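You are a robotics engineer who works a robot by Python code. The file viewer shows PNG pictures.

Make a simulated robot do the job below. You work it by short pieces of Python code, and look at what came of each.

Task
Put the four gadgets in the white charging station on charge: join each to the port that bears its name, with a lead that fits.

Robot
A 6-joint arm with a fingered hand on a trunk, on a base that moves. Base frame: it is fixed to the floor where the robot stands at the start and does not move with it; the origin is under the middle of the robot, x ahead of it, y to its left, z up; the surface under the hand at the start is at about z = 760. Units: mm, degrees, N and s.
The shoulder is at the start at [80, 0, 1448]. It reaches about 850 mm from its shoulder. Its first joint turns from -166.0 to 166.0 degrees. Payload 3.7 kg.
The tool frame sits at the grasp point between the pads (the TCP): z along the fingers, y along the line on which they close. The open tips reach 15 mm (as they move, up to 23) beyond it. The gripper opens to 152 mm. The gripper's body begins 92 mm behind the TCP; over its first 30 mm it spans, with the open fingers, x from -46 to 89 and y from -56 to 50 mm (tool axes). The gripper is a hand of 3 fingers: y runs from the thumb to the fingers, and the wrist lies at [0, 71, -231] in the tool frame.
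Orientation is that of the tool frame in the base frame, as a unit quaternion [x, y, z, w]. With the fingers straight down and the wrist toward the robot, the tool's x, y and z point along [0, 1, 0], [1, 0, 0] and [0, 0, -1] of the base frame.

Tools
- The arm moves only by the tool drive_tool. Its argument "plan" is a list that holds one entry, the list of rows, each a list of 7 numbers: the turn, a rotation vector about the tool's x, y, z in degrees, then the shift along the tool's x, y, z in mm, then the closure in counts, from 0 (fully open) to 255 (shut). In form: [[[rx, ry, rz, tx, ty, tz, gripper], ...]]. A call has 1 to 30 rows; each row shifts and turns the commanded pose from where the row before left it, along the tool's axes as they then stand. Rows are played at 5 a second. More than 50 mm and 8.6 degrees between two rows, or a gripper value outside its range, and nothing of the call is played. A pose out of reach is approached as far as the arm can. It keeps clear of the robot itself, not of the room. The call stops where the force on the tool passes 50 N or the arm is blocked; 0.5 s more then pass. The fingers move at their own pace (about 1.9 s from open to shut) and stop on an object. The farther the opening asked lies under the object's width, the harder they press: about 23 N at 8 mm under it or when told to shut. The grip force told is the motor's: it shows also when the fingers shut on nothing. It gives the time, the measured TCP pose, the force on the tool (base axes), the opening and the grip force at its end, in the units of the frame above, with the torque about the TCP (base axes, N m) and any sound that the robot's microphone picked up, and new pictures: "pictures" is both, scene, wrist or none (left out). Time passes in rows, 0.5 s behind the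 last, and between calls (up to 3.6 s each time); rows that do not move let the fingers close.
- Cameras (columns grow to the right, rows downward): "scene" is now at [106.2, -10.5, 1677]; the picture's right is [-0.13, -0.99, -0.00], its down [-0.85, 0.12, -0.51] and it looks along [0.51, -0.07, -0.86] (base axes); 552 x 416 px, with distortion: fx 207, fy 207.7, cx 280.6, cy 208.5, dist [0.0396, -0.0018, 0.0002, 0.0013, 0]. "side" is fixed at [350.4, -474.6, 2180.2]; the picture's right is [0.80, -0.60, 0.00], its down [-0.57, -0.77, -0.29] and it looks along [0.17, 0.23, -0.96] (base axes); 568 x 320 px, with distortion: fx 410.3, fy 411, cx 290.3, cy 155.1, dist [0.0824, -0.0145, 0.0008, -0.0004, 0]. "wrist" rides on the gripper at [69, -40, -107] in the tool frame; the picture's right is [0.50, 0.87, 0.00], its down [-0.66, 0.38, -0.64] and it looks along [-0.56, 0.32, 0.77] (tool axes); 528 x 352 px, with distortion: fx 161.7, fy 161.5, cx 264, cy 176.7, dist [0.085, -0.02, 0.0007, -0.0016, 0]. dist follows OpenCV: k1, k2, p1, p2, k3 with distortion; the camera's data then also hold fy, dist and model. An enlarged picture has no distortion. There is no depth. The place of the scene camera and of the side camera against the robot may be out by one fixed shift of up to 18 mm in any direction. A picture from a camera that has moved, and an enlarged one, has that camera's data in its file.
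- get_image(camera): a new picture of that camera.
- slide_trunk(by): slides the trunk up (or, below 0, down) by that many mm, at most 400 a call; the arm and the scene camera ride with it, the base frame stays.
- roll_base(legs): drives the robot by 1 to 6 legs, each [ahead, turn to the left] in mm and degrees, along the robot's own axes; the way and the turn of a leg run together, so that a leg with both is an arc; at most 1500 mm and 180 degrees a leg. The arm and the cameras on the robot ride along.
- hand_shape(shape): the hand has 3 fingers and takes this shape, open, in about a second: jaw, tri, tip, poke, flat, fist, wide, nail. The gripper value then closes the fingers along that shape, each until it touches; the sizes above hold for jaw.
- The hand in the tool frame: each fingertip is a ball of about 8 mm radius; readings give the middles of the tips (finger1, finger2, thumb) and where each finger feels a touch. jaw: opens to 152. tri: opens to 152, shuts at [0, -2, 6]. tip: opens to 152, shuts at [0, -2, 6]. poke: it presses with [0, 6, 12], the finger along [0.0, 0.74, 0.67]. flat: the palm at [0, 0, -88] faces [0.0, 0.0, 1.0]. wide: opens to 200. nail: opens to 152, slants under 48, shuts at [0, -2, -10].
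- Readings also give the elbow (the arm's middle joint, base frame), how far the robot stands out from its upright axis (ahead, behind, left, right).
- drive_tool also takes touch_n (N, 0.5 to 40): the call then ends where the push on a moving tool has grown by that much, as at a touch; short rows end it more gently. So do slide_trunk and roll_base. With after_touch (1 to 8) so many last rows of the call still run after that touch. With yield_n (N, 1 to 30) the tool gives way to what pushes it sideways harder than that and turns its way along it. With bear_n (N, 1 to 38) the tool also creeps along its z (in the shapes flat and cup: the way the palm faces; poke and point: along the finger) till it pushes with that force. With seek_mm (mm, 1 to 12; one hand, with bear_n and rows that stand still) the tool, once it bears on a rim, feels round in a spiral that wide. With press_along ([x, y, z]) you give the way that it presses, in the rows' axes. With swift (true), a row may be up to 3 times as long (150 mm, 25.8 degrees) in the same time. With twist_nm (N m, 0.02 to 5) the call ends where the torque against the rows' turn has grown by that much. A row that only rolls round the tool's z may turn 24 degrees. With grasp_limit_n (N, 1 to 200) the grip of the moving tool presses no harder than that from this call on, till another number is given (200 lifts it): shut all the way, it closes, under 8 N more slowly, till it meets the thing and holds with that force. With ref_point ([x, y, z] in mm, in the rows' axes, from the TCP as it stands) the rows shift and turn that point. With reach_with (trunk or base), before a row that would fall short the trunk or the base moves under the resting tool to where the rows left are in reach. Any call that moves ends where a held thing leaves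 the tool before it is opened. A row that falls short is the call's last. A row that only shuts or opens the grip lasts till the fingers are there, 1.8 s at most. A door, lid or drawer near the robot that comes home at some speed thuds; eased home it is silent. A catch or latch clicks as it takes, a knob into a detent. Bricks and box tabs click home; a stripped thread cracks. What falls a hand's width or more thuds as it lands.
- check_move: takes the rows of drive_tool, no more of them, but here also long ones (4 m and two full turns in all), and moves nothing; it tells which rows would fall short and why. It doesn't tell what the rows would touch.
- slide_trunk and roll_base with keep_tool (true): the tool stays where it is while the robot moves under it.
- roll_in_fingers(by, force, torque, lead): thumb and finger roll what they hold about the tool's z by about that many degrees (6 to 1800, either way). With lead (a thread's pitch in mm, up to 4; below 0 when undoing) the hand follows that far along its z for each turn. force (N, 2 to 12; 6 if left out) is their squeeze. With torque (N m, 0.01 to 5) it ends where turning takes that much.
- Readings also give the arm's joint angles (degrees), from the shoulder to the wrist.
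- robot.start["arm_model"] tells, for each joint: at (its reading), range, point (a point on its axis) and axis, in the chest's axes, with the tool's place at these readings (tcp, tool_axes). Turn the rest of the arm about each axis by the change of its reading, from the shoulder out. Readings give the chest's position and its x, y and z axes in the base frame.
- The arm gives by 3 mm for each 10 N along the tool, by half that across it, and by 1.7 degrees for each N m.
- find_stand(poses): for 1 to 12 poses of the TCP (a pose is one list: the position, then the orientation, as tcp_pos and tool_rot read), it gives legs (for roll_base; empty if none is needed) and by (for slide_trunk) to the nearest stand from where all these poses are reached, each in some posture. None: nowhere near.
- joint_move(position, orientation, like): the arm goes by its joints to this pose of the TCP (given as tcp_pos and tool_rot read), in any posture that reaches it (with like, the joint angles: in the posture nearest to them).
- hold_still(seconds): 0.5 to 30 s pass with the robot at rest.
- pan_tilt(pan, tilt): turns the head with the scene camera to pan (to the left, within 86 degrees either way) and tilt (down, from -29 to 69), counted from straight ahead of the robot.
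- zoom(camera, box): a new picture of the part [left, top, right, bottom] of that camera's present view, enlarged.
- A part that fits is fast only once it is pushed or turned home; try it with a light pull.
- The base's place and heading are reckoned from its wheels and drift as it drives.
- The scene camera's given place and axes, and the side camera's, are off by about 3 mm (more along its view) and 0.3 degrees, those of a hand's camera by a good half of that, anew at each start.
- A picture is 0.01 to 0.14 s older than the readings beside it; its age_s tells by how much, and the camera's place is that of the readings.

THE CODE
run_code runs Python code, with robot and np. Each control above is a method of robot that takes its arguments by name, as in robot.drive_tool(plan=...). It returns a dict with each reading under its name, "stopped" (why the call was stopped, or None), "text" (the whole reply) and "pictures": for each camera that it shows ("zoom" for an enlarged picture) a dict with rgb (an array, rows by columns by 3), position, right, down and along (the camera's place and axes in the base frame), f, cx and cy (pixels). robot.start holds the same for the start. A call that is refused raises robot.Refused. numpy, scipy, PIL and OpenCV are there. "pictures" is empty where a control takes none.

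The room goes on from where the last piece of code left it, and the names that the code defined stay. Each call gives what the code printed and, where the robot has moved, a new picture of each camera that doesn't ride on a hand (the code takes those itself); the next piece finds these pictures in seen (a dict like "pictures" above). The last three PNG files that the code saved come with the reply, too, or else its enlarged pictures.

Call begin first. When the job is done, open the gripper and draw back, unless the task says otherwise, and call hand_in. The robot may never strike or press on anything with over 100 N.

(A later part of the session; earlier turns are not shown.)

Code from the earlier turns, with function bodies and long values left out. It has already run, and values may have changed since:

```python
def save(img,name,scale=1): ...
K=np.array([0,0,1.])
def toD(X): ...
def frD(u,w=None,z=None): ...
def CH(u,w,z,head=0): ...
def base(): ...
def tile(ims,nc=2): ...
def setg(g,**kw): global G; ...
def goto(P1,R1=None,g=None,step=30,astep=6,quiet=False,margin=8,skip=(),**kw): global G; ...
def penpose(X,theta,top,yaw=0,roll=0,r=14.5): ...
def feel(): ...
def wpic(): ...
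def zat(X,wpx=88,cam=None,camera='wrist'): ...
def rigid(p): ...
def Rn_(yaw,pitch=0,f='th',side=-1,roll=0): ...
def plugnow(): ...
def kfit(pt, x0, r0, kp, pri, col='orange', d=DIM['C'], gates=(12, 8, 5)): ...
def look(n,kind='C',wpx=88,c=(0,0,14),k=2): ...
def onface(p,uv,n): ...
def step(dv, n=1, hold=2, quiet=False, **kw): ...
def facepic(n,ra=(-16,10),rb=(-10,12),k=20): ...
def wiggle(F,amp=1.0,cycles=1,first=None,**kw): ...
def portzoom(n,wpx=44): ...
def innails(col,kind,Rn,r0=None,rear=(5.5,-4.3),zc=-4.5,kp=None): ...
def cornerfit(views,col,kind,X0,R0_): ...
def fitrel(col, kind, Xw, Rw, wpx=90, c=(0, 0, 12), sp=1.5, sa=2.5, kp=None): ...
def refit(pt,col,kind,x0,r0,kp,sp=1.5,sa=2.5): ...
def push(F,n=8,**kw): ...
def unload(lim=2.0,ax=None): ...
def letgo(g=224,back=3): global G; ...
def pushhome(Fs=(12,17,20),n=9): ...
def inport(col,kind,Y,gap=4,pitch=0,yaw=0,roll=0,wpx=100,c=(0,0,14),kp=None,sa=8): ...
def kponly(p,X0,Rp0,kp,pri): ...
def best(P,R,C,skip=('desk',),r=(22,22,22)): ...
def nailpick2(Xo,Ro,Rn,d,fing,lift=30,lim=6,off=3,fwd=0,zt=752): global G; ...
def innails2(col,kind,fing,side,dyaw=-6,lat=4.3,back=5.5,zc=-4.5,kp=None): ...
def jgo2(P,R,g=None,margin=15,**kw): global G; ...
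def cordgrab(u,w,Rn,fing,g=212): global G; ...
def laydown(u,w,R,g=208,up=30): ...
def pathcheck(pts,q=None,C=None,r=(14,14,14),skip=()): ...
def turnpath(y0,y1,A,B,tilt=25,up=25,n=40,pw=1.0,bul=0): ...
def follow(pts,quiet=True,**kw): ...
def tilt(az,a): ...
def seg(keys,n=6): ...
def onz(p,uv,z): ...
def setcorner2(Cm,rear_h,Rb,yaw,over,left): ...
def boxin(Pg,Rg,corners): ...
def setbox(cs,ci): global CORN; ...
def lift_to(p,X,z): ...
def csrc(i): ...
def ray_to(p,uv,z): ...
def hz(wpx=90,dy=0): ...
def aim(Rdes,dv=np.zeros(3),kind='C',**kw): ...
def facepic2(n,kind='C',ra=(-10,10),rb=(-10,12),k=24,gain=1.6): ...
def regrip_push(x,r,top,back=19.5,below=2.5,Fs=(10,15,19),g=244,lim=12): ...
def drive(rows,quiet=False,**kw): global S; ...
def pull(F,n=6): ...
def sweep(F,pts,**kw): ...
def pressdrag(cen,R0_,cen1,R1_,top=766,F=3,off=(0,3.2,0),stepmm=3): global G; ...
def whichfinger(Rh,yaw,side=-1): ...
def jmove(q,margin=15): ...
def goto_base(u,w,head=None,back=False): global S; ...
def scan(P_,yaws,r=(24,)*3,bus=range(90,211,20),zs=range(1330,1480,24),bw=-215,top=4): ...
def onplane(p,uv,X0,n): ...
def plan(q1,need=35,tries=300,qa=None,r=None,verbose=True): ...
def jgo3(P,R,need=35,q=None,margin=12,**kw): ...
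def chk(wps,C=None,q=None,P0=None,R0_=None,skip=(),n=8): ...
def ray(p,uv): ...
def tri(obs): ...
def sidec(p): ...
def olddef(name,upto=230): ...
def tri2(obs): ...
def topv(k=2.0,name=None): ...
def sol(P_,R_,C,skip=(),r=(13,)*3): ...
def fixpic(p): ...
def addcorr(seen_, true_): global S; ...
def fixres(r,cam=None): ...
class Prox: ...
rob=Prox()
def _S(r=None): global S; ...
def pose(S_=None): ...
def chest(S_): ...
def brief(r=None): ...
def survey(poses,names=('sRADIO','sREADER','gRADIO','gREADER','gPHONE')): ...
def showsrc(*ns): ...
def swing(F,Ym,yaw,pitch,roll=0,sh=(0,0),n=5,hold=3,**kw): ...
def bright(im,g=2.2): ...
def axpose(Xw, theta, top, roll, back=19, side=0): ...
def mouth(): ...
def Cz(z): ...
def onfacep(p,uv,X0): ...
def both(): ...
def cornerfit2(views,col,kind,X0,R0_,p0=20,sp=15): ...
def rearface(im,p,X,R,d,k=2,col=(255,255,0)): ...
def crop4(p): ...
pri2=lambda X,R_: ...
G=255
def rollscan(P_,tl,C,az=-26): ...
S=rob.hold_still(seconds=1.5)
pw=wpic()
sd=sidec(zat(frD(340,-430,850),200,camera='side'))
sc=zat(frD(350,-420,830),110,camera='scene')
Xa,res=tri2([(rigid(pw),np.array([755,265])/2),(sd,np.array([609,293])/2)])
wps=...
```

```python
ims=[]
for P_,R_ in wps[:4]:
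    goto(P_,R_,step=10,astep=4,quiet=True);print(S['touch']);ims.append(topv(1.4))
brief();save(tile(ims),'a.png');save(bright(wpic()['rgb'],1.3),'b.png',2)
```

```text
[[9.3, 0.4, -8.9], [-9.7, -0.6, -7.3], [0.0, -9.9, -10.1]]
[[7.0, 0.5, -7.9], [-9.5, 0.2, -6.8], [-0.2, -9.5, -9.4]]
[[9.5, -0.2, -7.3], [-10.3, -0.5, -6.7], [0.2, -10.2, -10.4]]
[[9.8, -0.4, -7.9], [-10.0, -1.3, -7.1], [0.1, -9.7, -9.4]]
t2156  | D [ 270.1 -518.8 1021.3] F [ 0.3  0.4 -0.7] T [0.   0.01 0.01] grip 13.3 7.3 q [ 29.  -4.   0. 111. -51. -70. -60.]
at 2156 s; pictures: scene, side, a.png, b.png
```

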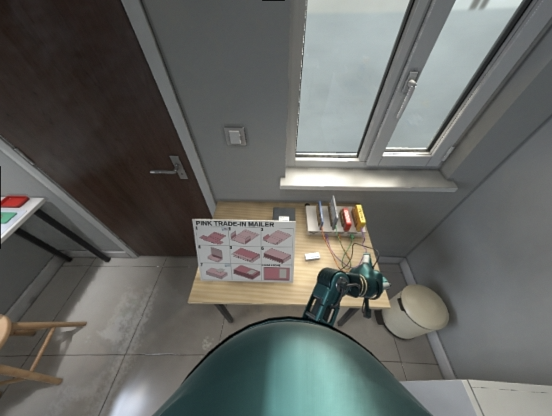

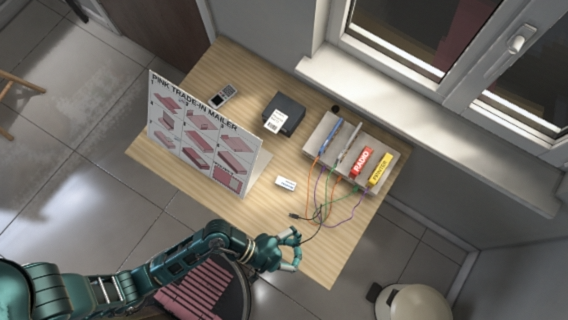

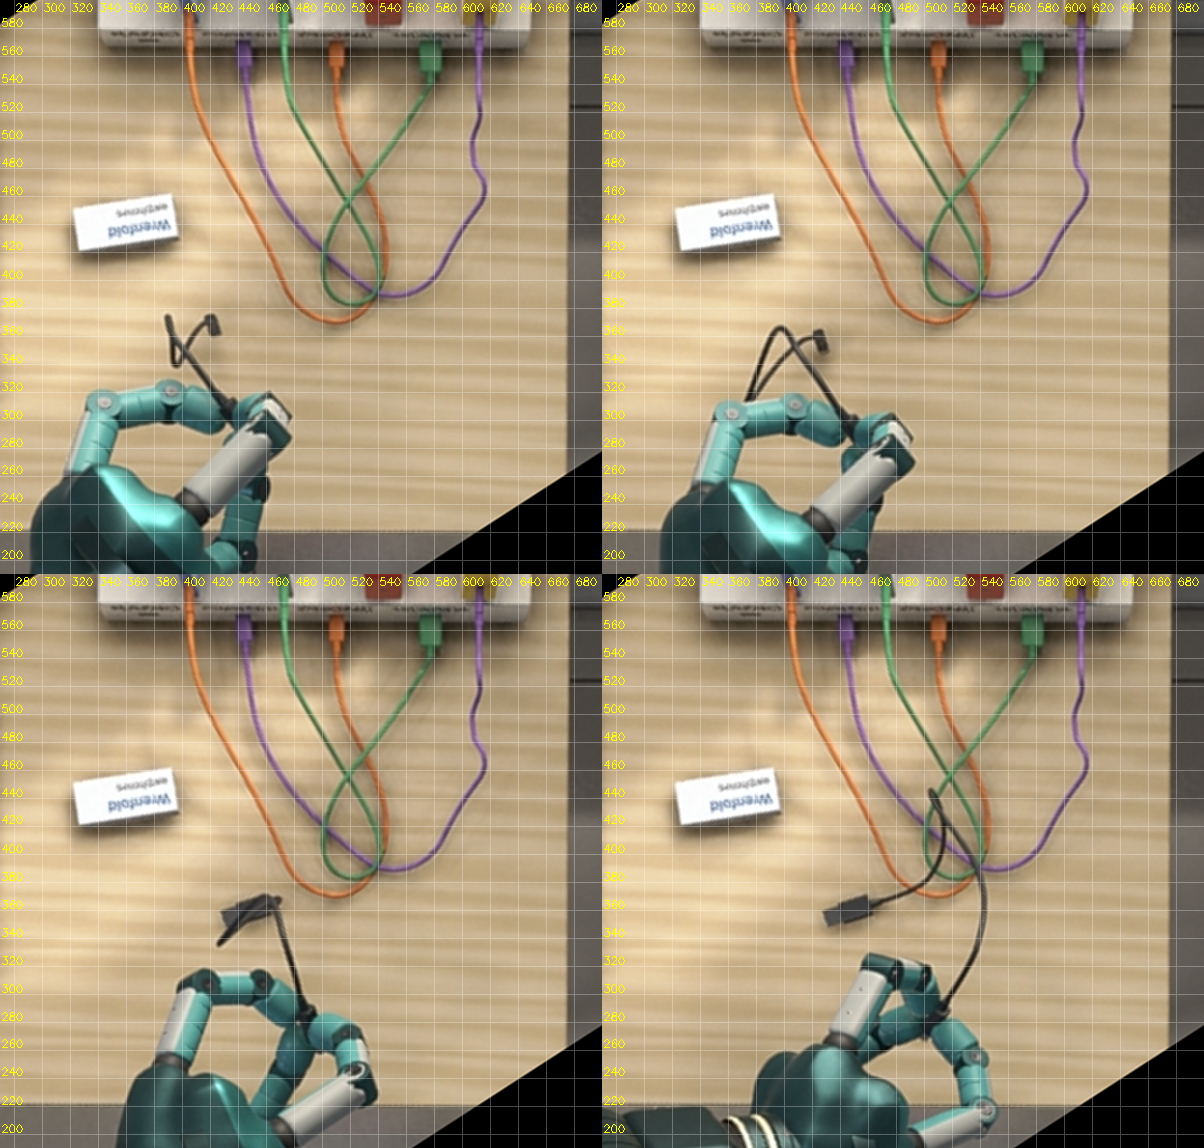

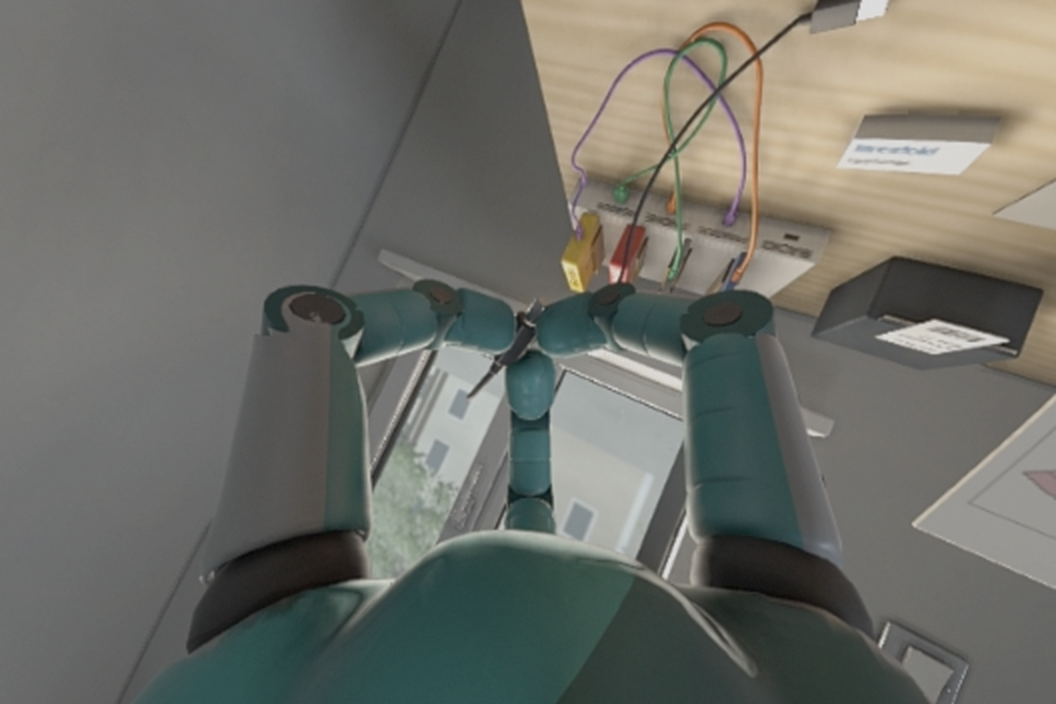

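```python
wps=[(frD(270,-495,960),tilt(-34,44)@Rn_(-70)),(frD(280,-460,900),tilt(-30,32)@Rn_(-95)),(frD(290,-420,850),tilt(-26,18)@Rn_(-108))]
q_=chk(wps)
ims=[]
for P_,R_ in wps:
    goto(P_,R_,step=10,astep=4,quiet=True);print(S['touch']);ims.append(topv(1.4))
brief();save(tile(ims),'a.png');save(bright(wpic()['rgb'],1.3),'b.png',2)
```

```text
[ 270. -495.  960.] [ 30   1   0 103 -33 -90 -39] m 25 jump 4 (186.0, 'desk', 'th')
[ 280. -460.  900.] [  30   10    0   87  -16 -102  -21] m 13 jump 3 (125.4, 'desk', 'th')
[ 290. -420.  850.] [  28   20    0   63   -5 -105   -7] m 10 jump 4 (83.1, 'desk', 'th')
[[7.9, 0.6, -8.1], [-10.1, 0.1, -6.4], [0.0, -10.1, -9.7]]
[[9.2, -0.5, -7.6], [-10.6, 0.7, -7.1], [-0.4, -9.6, -8.7]]
[[9.5, 0.1, -7.9], [-10.2, 0.1, -6.5], [-0.7, -10.1, -9.1]]
t2164  | D [ 289.7 -420.   850.6] F [-0.2 -0.2 -1.2] T [-0.   -0.01 -0.03] grip 12.6 6.5 q [  28.   21.    0.   62.   -5. -105.   -7.]
at 2164 s; pictures: scene, side, a.png, b.png
```

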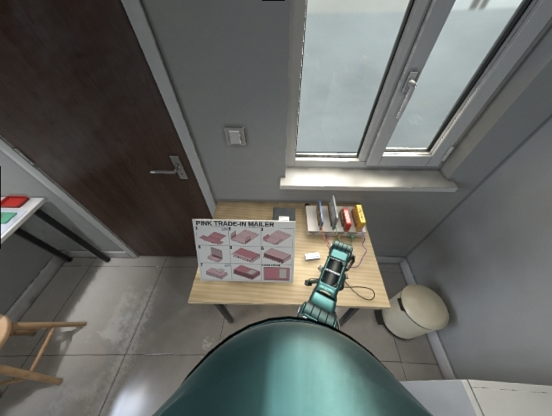

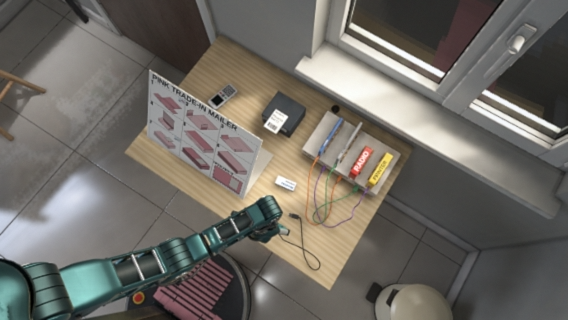

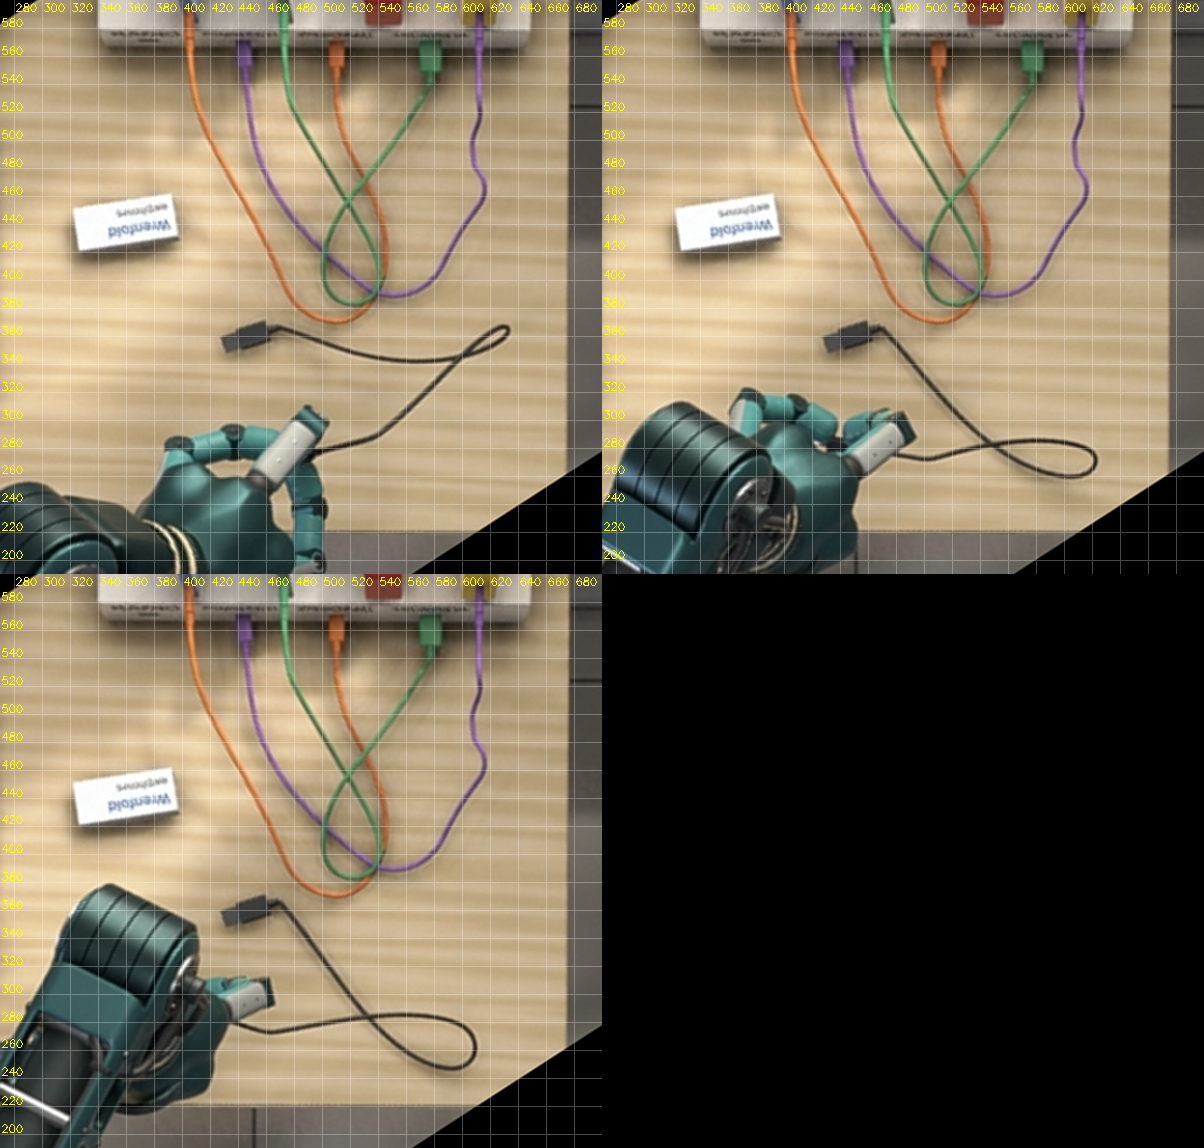

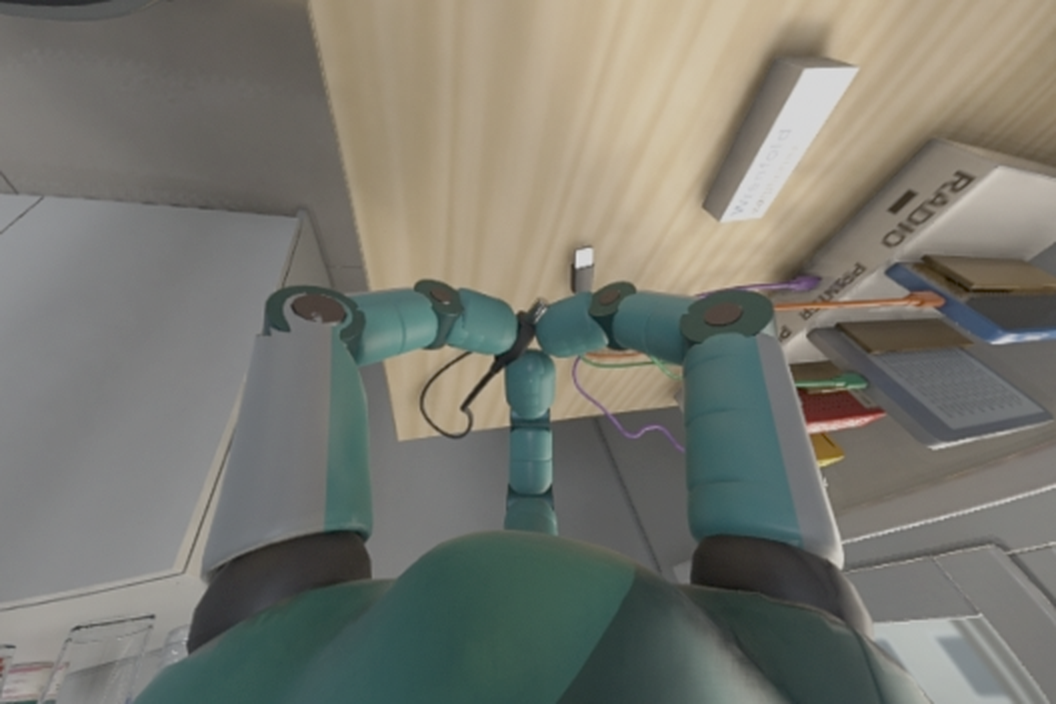

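```python
save(bright(hz(90)['rgb'],1.6),'a.png',2)
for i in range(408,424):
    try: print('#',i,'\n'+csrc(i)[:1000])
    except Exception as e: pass
```

```text
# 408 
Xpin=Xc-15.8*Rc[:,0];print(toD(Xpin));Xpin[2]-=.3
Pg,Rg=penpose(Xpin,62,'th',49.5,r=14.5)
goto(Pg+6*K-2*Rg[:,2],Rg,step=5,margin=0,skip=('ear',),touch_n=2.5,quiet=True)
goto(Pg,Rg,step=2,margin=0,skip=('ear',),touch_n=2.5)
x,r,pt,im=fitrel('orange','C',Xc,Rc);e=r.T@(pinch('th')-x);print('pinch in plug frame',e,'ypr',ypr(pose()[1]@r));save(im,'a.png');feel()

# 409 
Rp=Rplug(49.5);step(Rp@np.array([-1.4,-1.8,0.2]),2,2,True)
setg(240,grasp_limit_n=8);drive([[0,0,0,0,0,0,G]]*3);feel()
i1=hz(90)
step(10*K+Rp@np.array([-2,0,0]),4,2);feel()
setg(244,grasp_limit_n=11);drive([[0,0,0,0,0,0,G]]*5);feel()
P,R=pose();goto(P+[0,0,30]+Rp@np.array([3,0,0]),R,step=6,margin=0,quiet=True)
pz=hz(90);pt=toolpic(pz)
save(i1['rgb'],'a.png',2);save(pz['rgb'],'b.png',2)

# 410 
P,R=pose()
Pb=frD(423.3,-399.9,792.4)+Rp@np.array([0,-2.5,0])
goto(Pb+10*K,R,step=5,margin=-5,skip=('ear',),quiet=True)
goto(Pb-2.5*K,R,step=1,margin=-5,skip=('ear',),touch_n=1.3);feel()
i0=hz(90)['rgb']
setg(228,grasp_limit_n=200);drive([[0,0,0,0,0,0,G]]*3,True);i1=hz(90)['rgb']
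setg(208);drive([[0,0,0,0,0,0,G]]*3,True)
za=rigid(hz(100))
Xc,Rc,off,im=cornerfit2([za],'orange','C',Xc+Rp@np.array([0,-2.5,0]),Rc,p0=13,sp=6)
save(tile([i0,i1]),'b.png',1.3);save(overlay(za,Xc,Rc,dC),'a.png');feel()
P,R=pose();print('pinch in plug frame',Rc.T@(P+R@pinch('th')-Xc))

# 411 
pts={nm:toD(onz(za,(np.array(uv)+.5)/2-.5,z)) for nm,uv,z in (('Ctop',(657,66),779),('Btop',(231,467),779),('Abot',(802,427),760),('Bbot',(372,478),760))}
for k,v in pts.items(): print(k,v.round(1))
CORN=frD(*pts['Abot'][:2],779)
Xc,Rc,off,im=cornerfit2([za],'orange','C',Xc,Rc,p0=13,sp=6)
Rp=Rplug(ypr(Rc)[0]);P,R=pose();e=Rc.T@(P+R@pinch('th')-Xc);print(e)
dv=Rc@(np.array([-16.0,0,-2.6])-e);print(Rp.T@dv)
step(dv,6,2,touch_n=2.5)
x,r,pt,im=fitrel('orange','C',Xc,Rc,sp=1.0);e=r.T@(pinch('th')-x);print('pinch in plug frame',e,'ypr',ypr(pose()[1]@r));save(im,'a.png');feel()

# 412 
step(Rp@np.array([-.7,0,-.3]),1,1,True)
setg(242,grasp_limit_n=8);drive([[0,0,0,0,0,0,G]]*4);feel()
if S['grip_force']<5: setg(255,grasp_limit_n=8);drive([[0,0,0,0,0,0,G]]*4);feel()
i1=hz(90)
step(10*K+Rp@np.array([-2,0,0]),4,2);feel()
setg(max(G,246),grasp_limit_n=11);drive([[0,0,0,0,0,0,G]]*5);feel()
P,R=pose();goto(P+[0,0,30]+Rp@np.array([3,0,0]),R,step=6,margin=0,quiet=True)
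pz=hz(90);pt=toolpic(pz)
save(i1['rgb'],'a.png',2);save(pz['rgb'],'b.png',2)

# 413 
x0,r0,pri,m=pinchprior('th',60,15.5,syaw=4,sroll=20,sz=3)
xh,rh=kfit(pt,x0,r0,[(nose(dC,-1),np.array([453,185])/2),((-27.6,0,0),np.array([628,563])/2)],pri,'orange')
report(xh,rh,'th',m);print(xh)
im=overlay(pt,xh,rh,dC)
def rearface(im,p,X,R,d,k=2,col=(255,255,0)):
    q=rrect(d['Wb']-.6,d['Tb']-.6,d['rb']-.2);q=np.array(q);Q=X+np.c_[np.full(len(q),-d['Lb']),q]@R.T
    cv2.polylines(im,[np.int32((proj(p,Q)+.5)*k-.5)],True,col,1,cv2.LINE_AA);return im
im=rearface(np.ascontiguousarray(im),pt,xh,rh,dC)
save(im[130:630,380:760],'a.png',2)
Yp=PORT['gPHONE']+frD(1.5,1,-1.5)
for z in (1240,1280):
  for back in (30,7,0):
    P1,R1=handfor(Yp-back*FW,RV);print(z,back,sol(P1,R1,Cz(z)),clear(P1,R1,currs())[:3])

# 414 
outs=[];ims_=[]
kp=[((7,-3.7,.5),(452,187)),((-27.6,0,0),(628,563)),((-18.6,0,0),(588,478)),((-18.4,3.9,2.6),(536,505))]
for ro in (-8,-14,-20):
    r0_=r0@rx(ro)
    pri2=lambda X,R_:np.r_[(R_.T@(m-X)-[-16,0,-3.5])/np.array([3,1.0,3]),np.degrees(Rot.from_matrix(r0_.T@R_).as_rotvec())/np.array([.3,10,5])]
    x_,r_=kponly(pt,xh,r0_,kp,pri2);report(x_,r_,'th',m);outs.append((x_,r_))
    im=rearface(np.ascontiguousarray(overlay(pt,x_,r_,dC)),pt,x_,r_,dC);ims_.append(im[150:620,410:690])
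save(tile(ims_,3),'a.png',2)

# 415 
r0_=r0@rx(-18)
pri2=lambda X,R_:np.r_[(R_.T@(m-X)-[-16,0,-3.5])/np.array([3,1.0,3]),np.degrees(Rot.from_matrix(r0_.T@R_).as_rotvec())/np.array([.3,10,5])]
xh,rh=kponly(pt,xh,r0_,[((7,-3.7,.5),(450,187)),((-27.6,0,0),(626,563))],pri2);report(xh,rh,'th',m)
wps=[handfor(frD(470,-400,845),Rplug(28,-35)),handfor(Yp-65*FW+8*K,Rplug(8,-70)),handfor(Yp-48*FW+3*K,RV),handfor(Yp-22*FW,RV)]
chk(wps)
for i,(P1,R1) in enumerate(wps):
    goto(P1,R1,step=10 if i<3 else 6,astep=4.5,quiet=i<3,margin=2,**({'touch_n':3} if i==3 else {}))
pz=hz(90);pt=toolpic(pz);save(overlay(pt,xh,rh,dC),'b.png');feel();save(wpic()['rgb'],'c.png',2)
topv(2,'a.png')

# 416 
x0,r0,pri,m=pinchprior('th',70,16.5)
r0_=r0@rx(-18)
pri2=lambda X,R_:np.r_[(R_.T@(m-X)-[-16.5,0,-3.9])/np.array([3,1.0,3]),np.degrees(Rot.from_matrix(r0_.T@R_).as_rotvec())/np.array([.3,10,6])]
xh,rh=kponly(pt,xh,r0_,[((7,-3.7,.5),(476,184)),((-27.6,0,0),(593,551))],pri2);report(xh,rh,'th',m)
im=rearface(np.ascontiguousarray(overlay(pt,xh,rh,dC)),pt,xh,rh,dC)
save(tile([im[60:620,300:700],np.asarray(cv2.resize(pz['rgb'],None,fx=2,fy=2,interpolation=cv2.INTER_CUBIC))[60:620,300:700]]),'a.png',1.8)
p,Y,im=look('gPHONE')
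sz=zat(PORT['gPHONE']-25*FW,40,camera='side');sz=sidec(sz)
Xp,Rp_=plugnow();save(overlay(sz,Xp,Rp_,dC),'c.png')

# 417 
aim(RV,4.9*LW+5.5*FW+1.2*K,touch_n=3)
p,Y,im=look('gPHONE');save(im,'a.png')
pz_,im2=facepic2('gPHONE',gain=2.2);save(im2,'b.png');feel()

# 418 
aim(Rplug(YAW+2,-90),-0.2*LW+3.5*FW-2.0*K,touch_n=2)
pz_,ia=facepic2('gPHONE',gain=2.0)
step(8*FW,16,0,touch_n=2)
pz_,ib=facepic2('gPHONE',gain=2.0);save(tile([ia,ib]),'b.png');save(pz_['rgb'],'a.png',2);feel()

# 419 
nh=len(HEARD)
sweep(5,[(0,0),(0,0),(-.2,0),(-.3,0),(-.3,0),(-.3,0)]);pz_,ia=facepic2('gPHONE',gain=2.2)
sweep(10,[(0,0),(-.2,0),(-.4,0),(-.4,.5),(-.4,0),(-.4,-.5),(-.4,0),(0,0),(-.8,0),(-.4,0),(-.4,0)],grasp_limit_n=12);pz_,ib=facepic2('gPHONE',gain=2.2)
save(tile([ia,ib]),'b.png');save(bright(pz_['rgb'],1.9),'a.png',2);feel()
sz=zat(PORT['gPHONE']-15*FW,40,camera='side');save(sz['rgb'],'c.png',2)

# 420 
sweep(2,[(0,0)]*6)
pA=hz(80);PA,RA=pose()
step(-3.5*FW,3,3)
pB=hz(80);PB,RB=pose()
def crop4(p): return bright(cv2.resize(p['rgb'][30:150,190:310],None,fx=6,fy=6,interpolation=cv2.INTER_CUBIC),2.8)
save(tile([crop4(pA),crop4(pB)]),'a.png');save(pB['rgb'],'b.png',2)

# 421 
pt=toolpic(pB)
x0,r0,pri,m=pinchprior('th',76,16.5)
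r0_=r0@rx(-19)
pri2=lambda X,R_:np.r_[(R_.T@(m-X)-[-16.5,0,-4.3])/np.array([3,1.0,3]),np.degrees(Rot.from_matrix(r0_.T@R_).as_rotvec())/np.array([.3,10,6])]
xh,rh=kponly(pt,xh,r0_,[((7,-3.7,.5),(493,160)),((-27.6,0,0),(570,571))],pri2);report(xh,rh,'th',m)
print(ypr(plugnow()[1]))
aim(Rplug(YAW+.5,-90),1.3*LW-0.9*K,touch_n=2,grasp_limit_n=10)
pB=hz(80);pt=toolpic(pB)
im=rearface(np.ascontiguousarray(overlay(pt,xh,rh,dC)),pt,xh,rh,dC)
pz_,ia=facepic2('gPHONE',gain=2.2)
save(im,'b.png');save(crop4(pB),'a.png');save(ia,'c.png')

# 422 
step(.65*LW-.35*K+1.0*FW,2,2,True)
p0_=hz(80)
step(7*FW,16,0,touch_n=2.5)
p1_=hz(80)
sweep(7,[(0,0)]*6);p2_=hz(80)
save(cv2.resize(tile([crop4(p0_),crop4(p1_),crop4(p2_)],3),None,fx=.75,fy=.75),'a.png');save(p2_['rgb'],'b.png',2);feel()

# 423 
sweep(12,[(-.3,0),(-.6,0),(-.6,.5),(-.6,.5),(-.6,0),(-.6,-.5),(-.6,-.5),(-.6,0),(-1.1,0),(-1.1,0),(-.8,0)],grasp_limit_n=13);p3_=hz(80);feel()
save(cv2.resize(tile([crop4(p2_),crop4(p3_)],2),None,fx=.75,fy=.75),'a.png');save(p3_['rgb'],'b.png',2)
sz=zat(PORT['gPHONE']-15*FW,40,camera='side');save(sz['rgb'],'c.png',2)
at 2164 s; pictures: a.png
```

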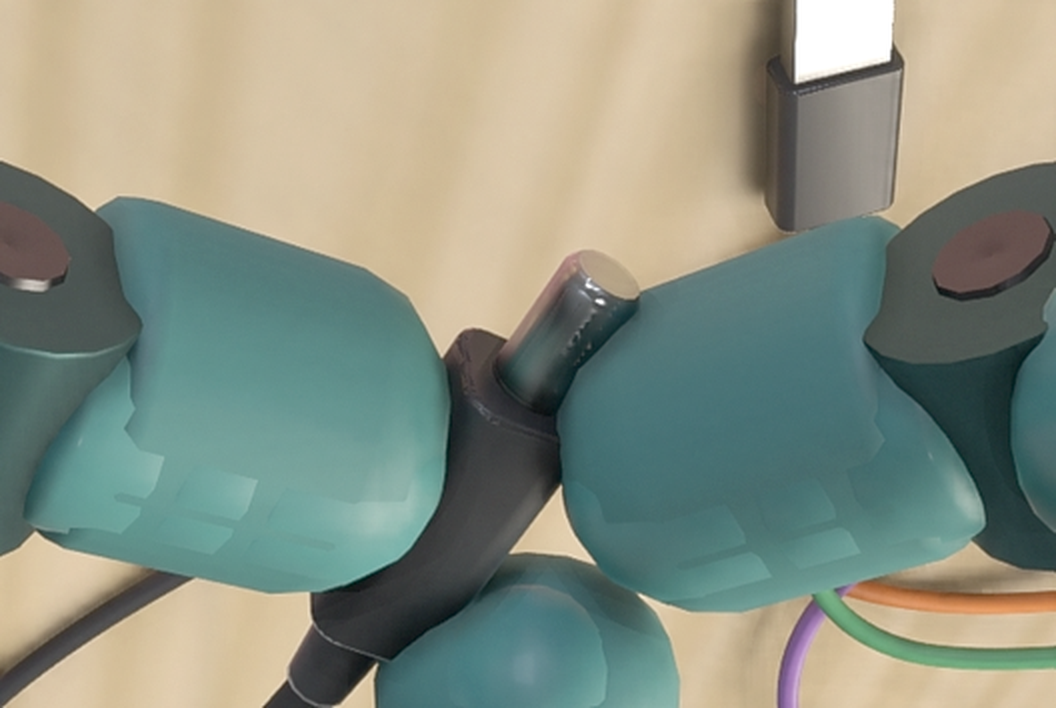

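```python
SHAPE='nail'
for bu,bw in ((-158,-237),(-100,-255),(-49,-269),(0,-280)):
  for z in (1340,1400,1465):
    C=CH(bu,bw,z,-16);o=[]
    for P_,R_ in ((frD(435,-390,777),Rn_(-130)),(frD(435,-390,777),tilt(50,10)@Rn_(-130)),(frD(400,-400,820),Rn_(-125)),(frD(300,-400,800),Rn_(-108)),(frD(300,-400,757),Rn_(-108))):
        o.append(sol(P_,R_,C,('desk','ear'))[:18])
    print(bu,z,o)
SHAPE=None
```

```text
-158 1340 ['none', 'none', 'none', 'none', 'none']
-158 1400 ['none', 'none', 'none', 'm7 q5 -1 q6 -107 q', 'none']
-158 1465 ['none', 'none', 'none', 'none', 'none']
-100 1340 ['none', 'none', 'none', 'none', 'none']
-100 1400 ['none', 'none', 'none', 'none', 'm4 q5 -1 q6 -110 q']
-100 1465 ['none', 'none', 'none', 'm14 q5 -1 q6 -100 ', 'none']
-49 1340 ['none', 'none', 'none', 'none', 'none']
-49 1400 ['none', 'none', 'none', 'none', 'none']
-49 1465 ['none', 'none', 'none', 'm3 q5 -2 q6 -111 q', 'm20 q5 -1 q6 -94 q']
0 1340 ['none', 'none', 'none', 'none', 'none']
0 1400 ['m4 q5 14 q6 -110 q', 'm3 q5 19 q6 -111 q', 'none', 'none', 'none']
0 1465 ['none', 'none', 'm4 q5 10 q6 -110 q', 'none', 'm11 q5 -2 q6 -103 ']
at 2164 s; pictures: none, as the robot has not moved
```

```python
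SHAPE='nail'
for z in (1340,1360,1380,1400,1420):
    print(z,[(y,tl,sol(frD(290,-395,757),tilt(-20,tl)@Rn_(y),Cz(z),('desk',))[:17]) for y in (-100,-80) for tl in (0,5,10)])
SHAPE=None
```

```text
1340 [(-100, 0, 'none'), (-100, 5, 'none'), (-100, 10, 'none'), (-80, 0, 'm0 q5 -19 q6 -114'), (-80, 5, 'm0 q5 -20 q6 -114'), (-80, 10, 'm1 q5 -19 q6 -113')]
1360 [(-100, 0, 'm6 q5 -7 q6 -108 '), (-100, 5, 'm3 q5 -7 q6 -111 '), (-100, 10, 'm3 q5 -7 q6 -111 '), (-80, 0, 'm6 q5 -19 q6 -108'), (-80, 5, 'm5 q5 -19 q6 -109'), (-80, 10, 'm6 q5 -19 q6 -108')]
1380 [(-100, 0, 'none'), (-100, 5, 'm10 q5 -7 q6 -104'), (-100, 10, 'm8 q5 -7 q6 -106 '), (-80, 0, 'm18 q5 -18 q6 -96'), (-80, 5, 'm11 q5 -18 q6 -10'), (-80, 10, 'm11 q5 -18 q6 -10')]
1400 [(-100, 0, 'none'), (-100, 5, 'm13 q5 -7 q6 -91 '), (-100, 10, 'm15 q5 -7 q6 -99 '), (-80, 0, 'none'), (-80, 5, 'm19 q5 -18 q6 -95'), (-80, 10, 'm17 q5 -18 q6 -97')]
1420 [(-100, 0, 'none'), (-100, 5, 'none'), (-100, 10, 'm24 q5 -7 q6 -89 '), (-80, 0, 'none'), (-80, 5, 'none'), (-80, 10, 'm25 q5 -18 q6 -89')]
at 2164 s; pictures: none, as the robot has not moved
```

```python
S=rob.slide_trunk(by=1395-S['chest position'][2]);brief()
Rl=tilt(-20,6)@Rn_(-100)
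wps=[(frD(290,-395,776),Rl),(frD(290,-395,757),Rl)];chk(wps,skip=('desk',))
goto(*wps[0],step=5,astep=2.5,margin=0,skip=('desk',),touch_n=2.5)
step(-22*K,16,0,touch_n=1.5);feel()
i0=hz(130)['rgb']
setg(208,grasp_limit_n=200);drive([[0,0,0,0,0,0,G]]*4,True)
i1=hz(130)['rgb']
step(8*K,3,0,True);S=rob.slide_trunk(by=70);brief()
save(tile([i0,i1]),'b.png');save(wpic()['rgb'],'c.png',2);topv(2,'a.png')
```

```text
t2165  | D [ 289.3 -418.1  779.5] F [-0.4 -0.4 -0.8] T [ 0.   -0.02 -0.02] grip 12.6 7.1 q [  28.   21.    0.   62.   -5. -105.   -7.] 
[ 290. -395.  776.] [  24   31    0   42   -8 -106  -12] m 8 jump 3 (52.3, 'sign', 'f1')
[ 290. -395.  757.] [ 24  35   0  30  -8 -98 -10] m 9 jump 2 (51.0, 'sign', 'f1')
t2167  | D [ 289.8 -397.4  776.1] F [ 0.8  0.  -0.9] T [-0.01  0.01  0.01] grip 13.1 7.0 q [  24.   31.    0.   42.   -8. -107.  -12.] 
t2170 STOP: stopped in row 14: the force on the tool changed by as much as was ask | D [ 291.5 -396.3  758.5] F [-0.4 -0.5  0. ] T [0.02 0.02 0.  ] grip 12.5 7.0 q [ 24.  35.   0.  30.  -8. -99. -10.] 
tips [[9.6, 5.9, -12.1], [-11.1, 5.8, -10.9], [-0.1, -14.9, -10.2]] touch [[8.1, 0.5, -8.0], [-10.1, -0.1, -8.0], [0.1, -9.2, -8.4]]
  tipsD [[297.8, -387.4, 771.0], [294.1, -407.8, 770.2], [275.9, -393.4, 767.1]]  touchD [[292.6, -388.1, 766.3], [288.8, -405.9, 766.6], [281.7, -394.2, 765.9]]
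t2175  | D [ 289.1 -397.4  836.3] F [ 0.2  0.  -0.7] T [ 0.02 -0.02 -0.01] grip 28.6 0.0 q [  24.   33.    0.   36.   -8. -102.  -11.]
at 2175 s; pictures: scene, side, b.png, c.png, a.png
```

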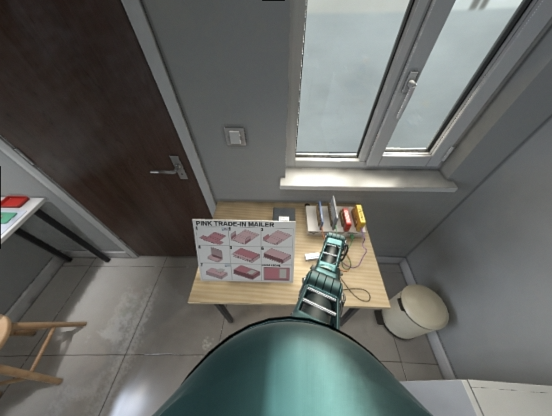

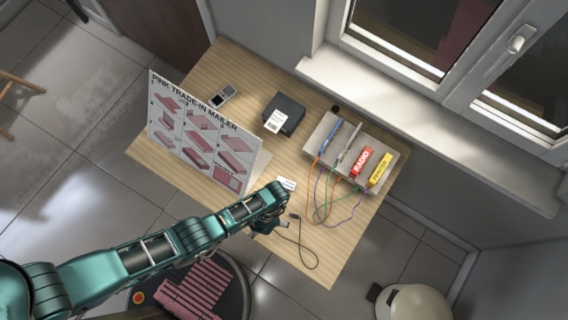

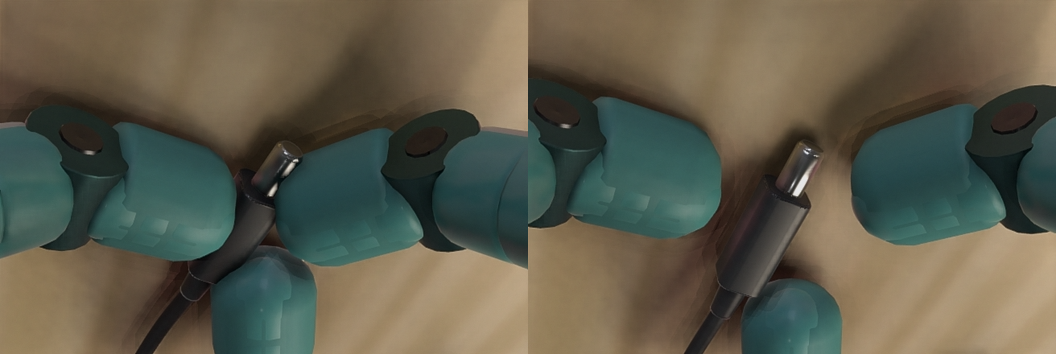

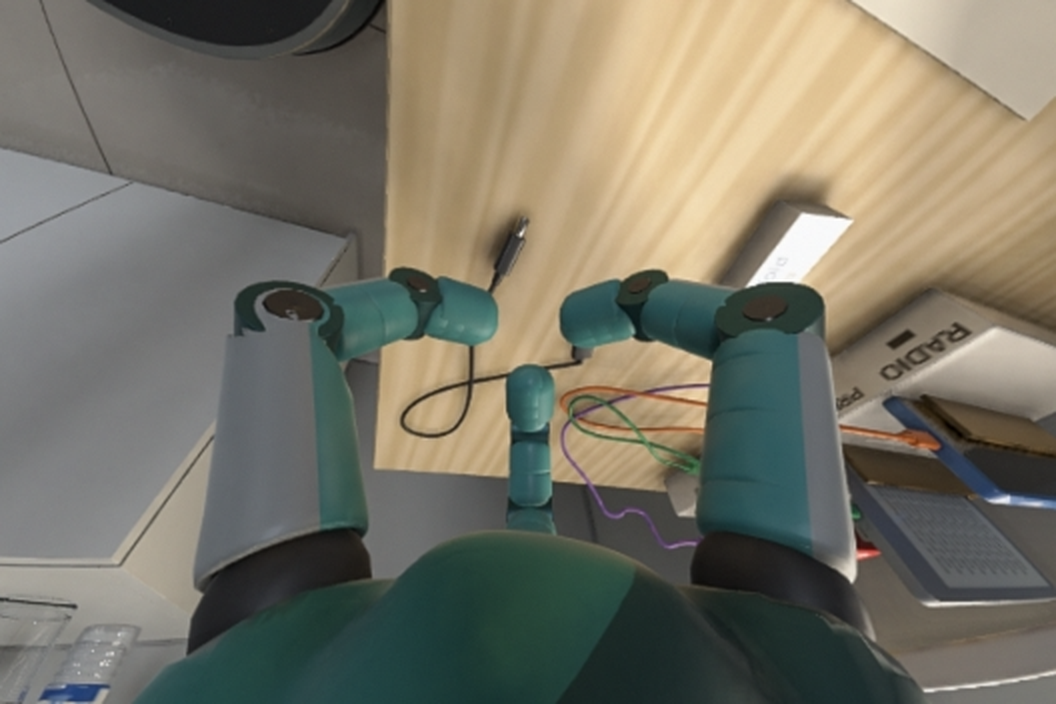

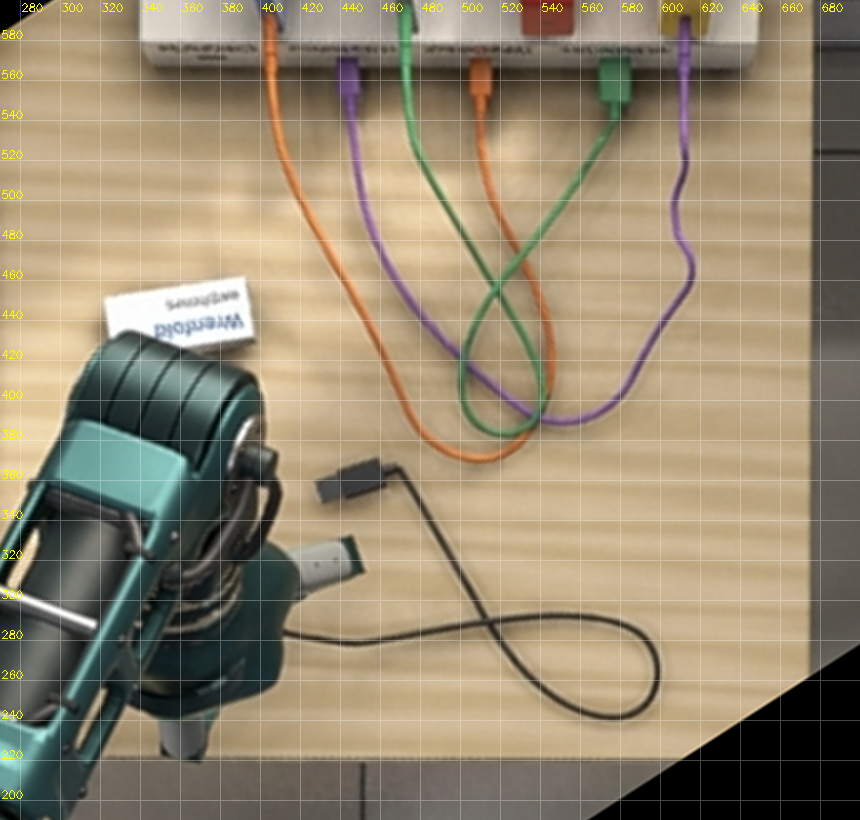

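```python
goto(frD(300,-450,900),tilt(-25,25)@Rn_(-130),step=20,astep=5,quiet=True)
jgo3(frD(310,-480,950),tilt(-25,12)@Rn_(125),need=60)
S=rob.roll_base(legs=[[0,-18.5]],keep_tool=True);brief();base()
S=rob.roll_base(legs=[[112,0]],keep_tool=True);brief();base()
```

```text
plan (118.3, 'sign', 'cam') [] need 60 tries 0
t2183  | D [ 310.2 -480.   950.1] F [-1.   0.8  0.1] T [-0.04  0.   -0.01] grip 28.6 0.1 q [ 45.  16.   0.  86.  43. -82. 100.] 
t2186  | D [ 310.8 -476.9  948.2] F [0.2 0.6 1.1] T [0.01 0.02 0.05] grip 28.6 0.0 q [ 24.  14.   0.  89.  42. -81. 103.] 
base D [-155. -236.] head D -15.8 chest [-157. -236. 1467.] out [599.0, 268.0, 304.0, 304.0]
t2190  | D [ 311.2 -475.5  949.4] F [-0.5 -0.1 -0.1] T [ 0.02 -0.01  0.  ] grip 28.6 0.1 q [ 33.  -3.   0. 110.  44. -90.  99.] 
base D [ -50. -267.] head D -15.8 chest [ -48. -268. 1465.] out [486.0, 268.0, 304.0, 304.0]
at 2189 s; pictures: scene, side
```

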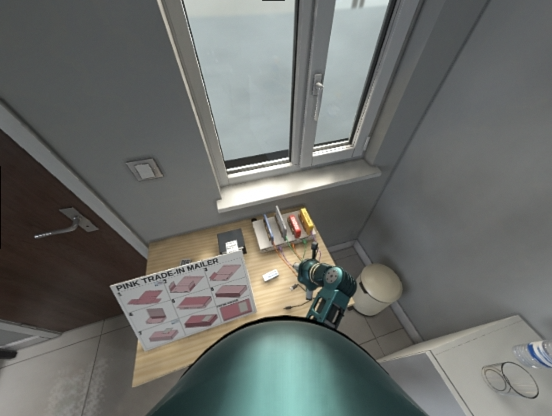

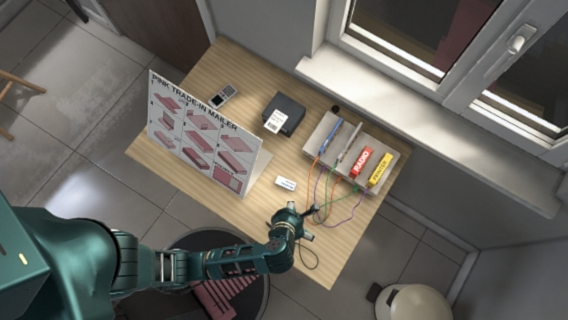

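```python
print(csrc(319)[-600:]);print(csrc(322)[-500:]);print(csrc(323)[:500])
goto(frD(380,-480,1060),tilt(-20,30)@Rn_(125),step=30,quiet=True)
S=rob.slide_trunk(by=-150);brief()
vs=[penpose(frD(440,-560,880),60,'th',-5,r=22),penpose(frD(440,-470,890),60,'th',5,r=22),penpose(frD(450,-400,860),58,'th',10,r=22)]
for P_,R_ in vs: print(sol(P_,R_,chest(S)))
```

```text
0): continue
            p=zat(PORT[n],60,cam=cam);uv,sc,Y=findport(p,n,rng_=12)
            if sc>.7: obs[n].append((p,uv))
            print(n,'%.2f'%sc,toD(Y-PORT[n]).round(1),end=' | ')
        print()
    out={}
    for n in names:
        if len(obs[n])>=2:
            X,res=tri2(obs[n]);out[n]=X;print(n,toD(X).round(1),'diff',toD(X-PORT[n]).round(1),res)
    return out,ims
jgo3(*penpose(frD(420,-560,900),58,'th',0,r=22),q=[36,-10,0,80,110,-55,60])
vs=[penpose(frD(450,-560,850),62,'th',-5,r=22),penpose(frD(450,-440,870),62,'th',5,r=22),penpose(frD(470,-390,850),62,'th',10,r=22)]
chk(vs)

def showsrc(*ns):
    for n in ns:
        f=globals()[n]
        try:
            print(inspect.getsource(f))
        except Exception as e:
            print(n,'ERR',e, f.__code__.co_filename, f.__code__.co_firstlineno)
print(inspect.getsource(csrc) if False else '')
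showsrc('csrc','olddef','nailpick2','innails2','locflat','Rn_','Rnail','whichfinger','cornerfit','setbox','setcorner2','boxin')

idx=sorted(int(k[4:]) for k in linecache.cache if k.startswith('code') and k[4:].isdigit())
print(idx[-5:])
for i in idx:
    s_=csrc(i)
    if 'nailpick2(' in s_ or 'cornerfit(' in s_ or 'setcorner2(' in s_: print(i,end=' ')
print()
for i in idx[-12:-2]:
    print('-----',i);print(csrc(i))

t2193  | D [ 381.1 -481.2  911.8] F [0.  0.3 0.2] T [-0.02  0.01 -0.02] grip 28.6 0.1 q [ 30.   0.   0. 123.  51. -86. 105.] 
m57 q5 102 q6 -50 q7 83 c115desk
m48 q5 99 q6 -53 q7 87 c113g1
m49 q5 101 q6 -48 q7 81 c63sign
at 2193 s; pictures: scene, side
```

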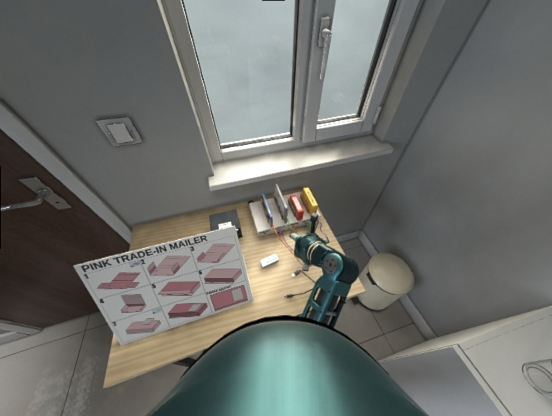

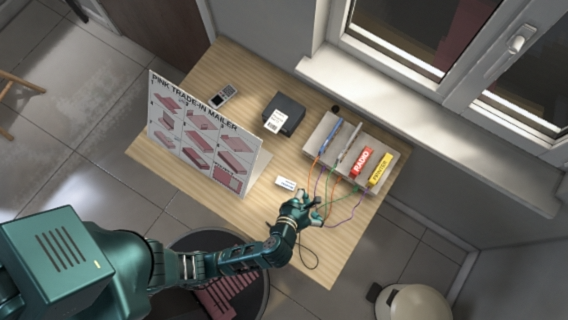

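```python
out,ims=survey(vs,names=('sRADIO','gRADIO'));save(tile(ims),'a.png',1.3)
```

```text
sRADIO 0.97 [-0.   6.1 -0.8] | gRADIO 0.99 [-0.   5.8  0.4] | 
sRADIO 0.75 [ 0.   5.6 -1.7] | gRADIO 0.99 [-0.   6.1 -0.3] | 
sRADIO 0.85 [ 0.   8.6 -0.9] | 
sRADIO [ 568.7 -366.5  775.3] diff [ 3.   9.5 -4.3] [0.6, 1.5, 0.9]
gRADIO [ 571.8 -534.5  833.7] diff [ 0.2  6.  -0.1] [0.3, 0.3]
at 2199 s; pictures: scene, side, a.png
```

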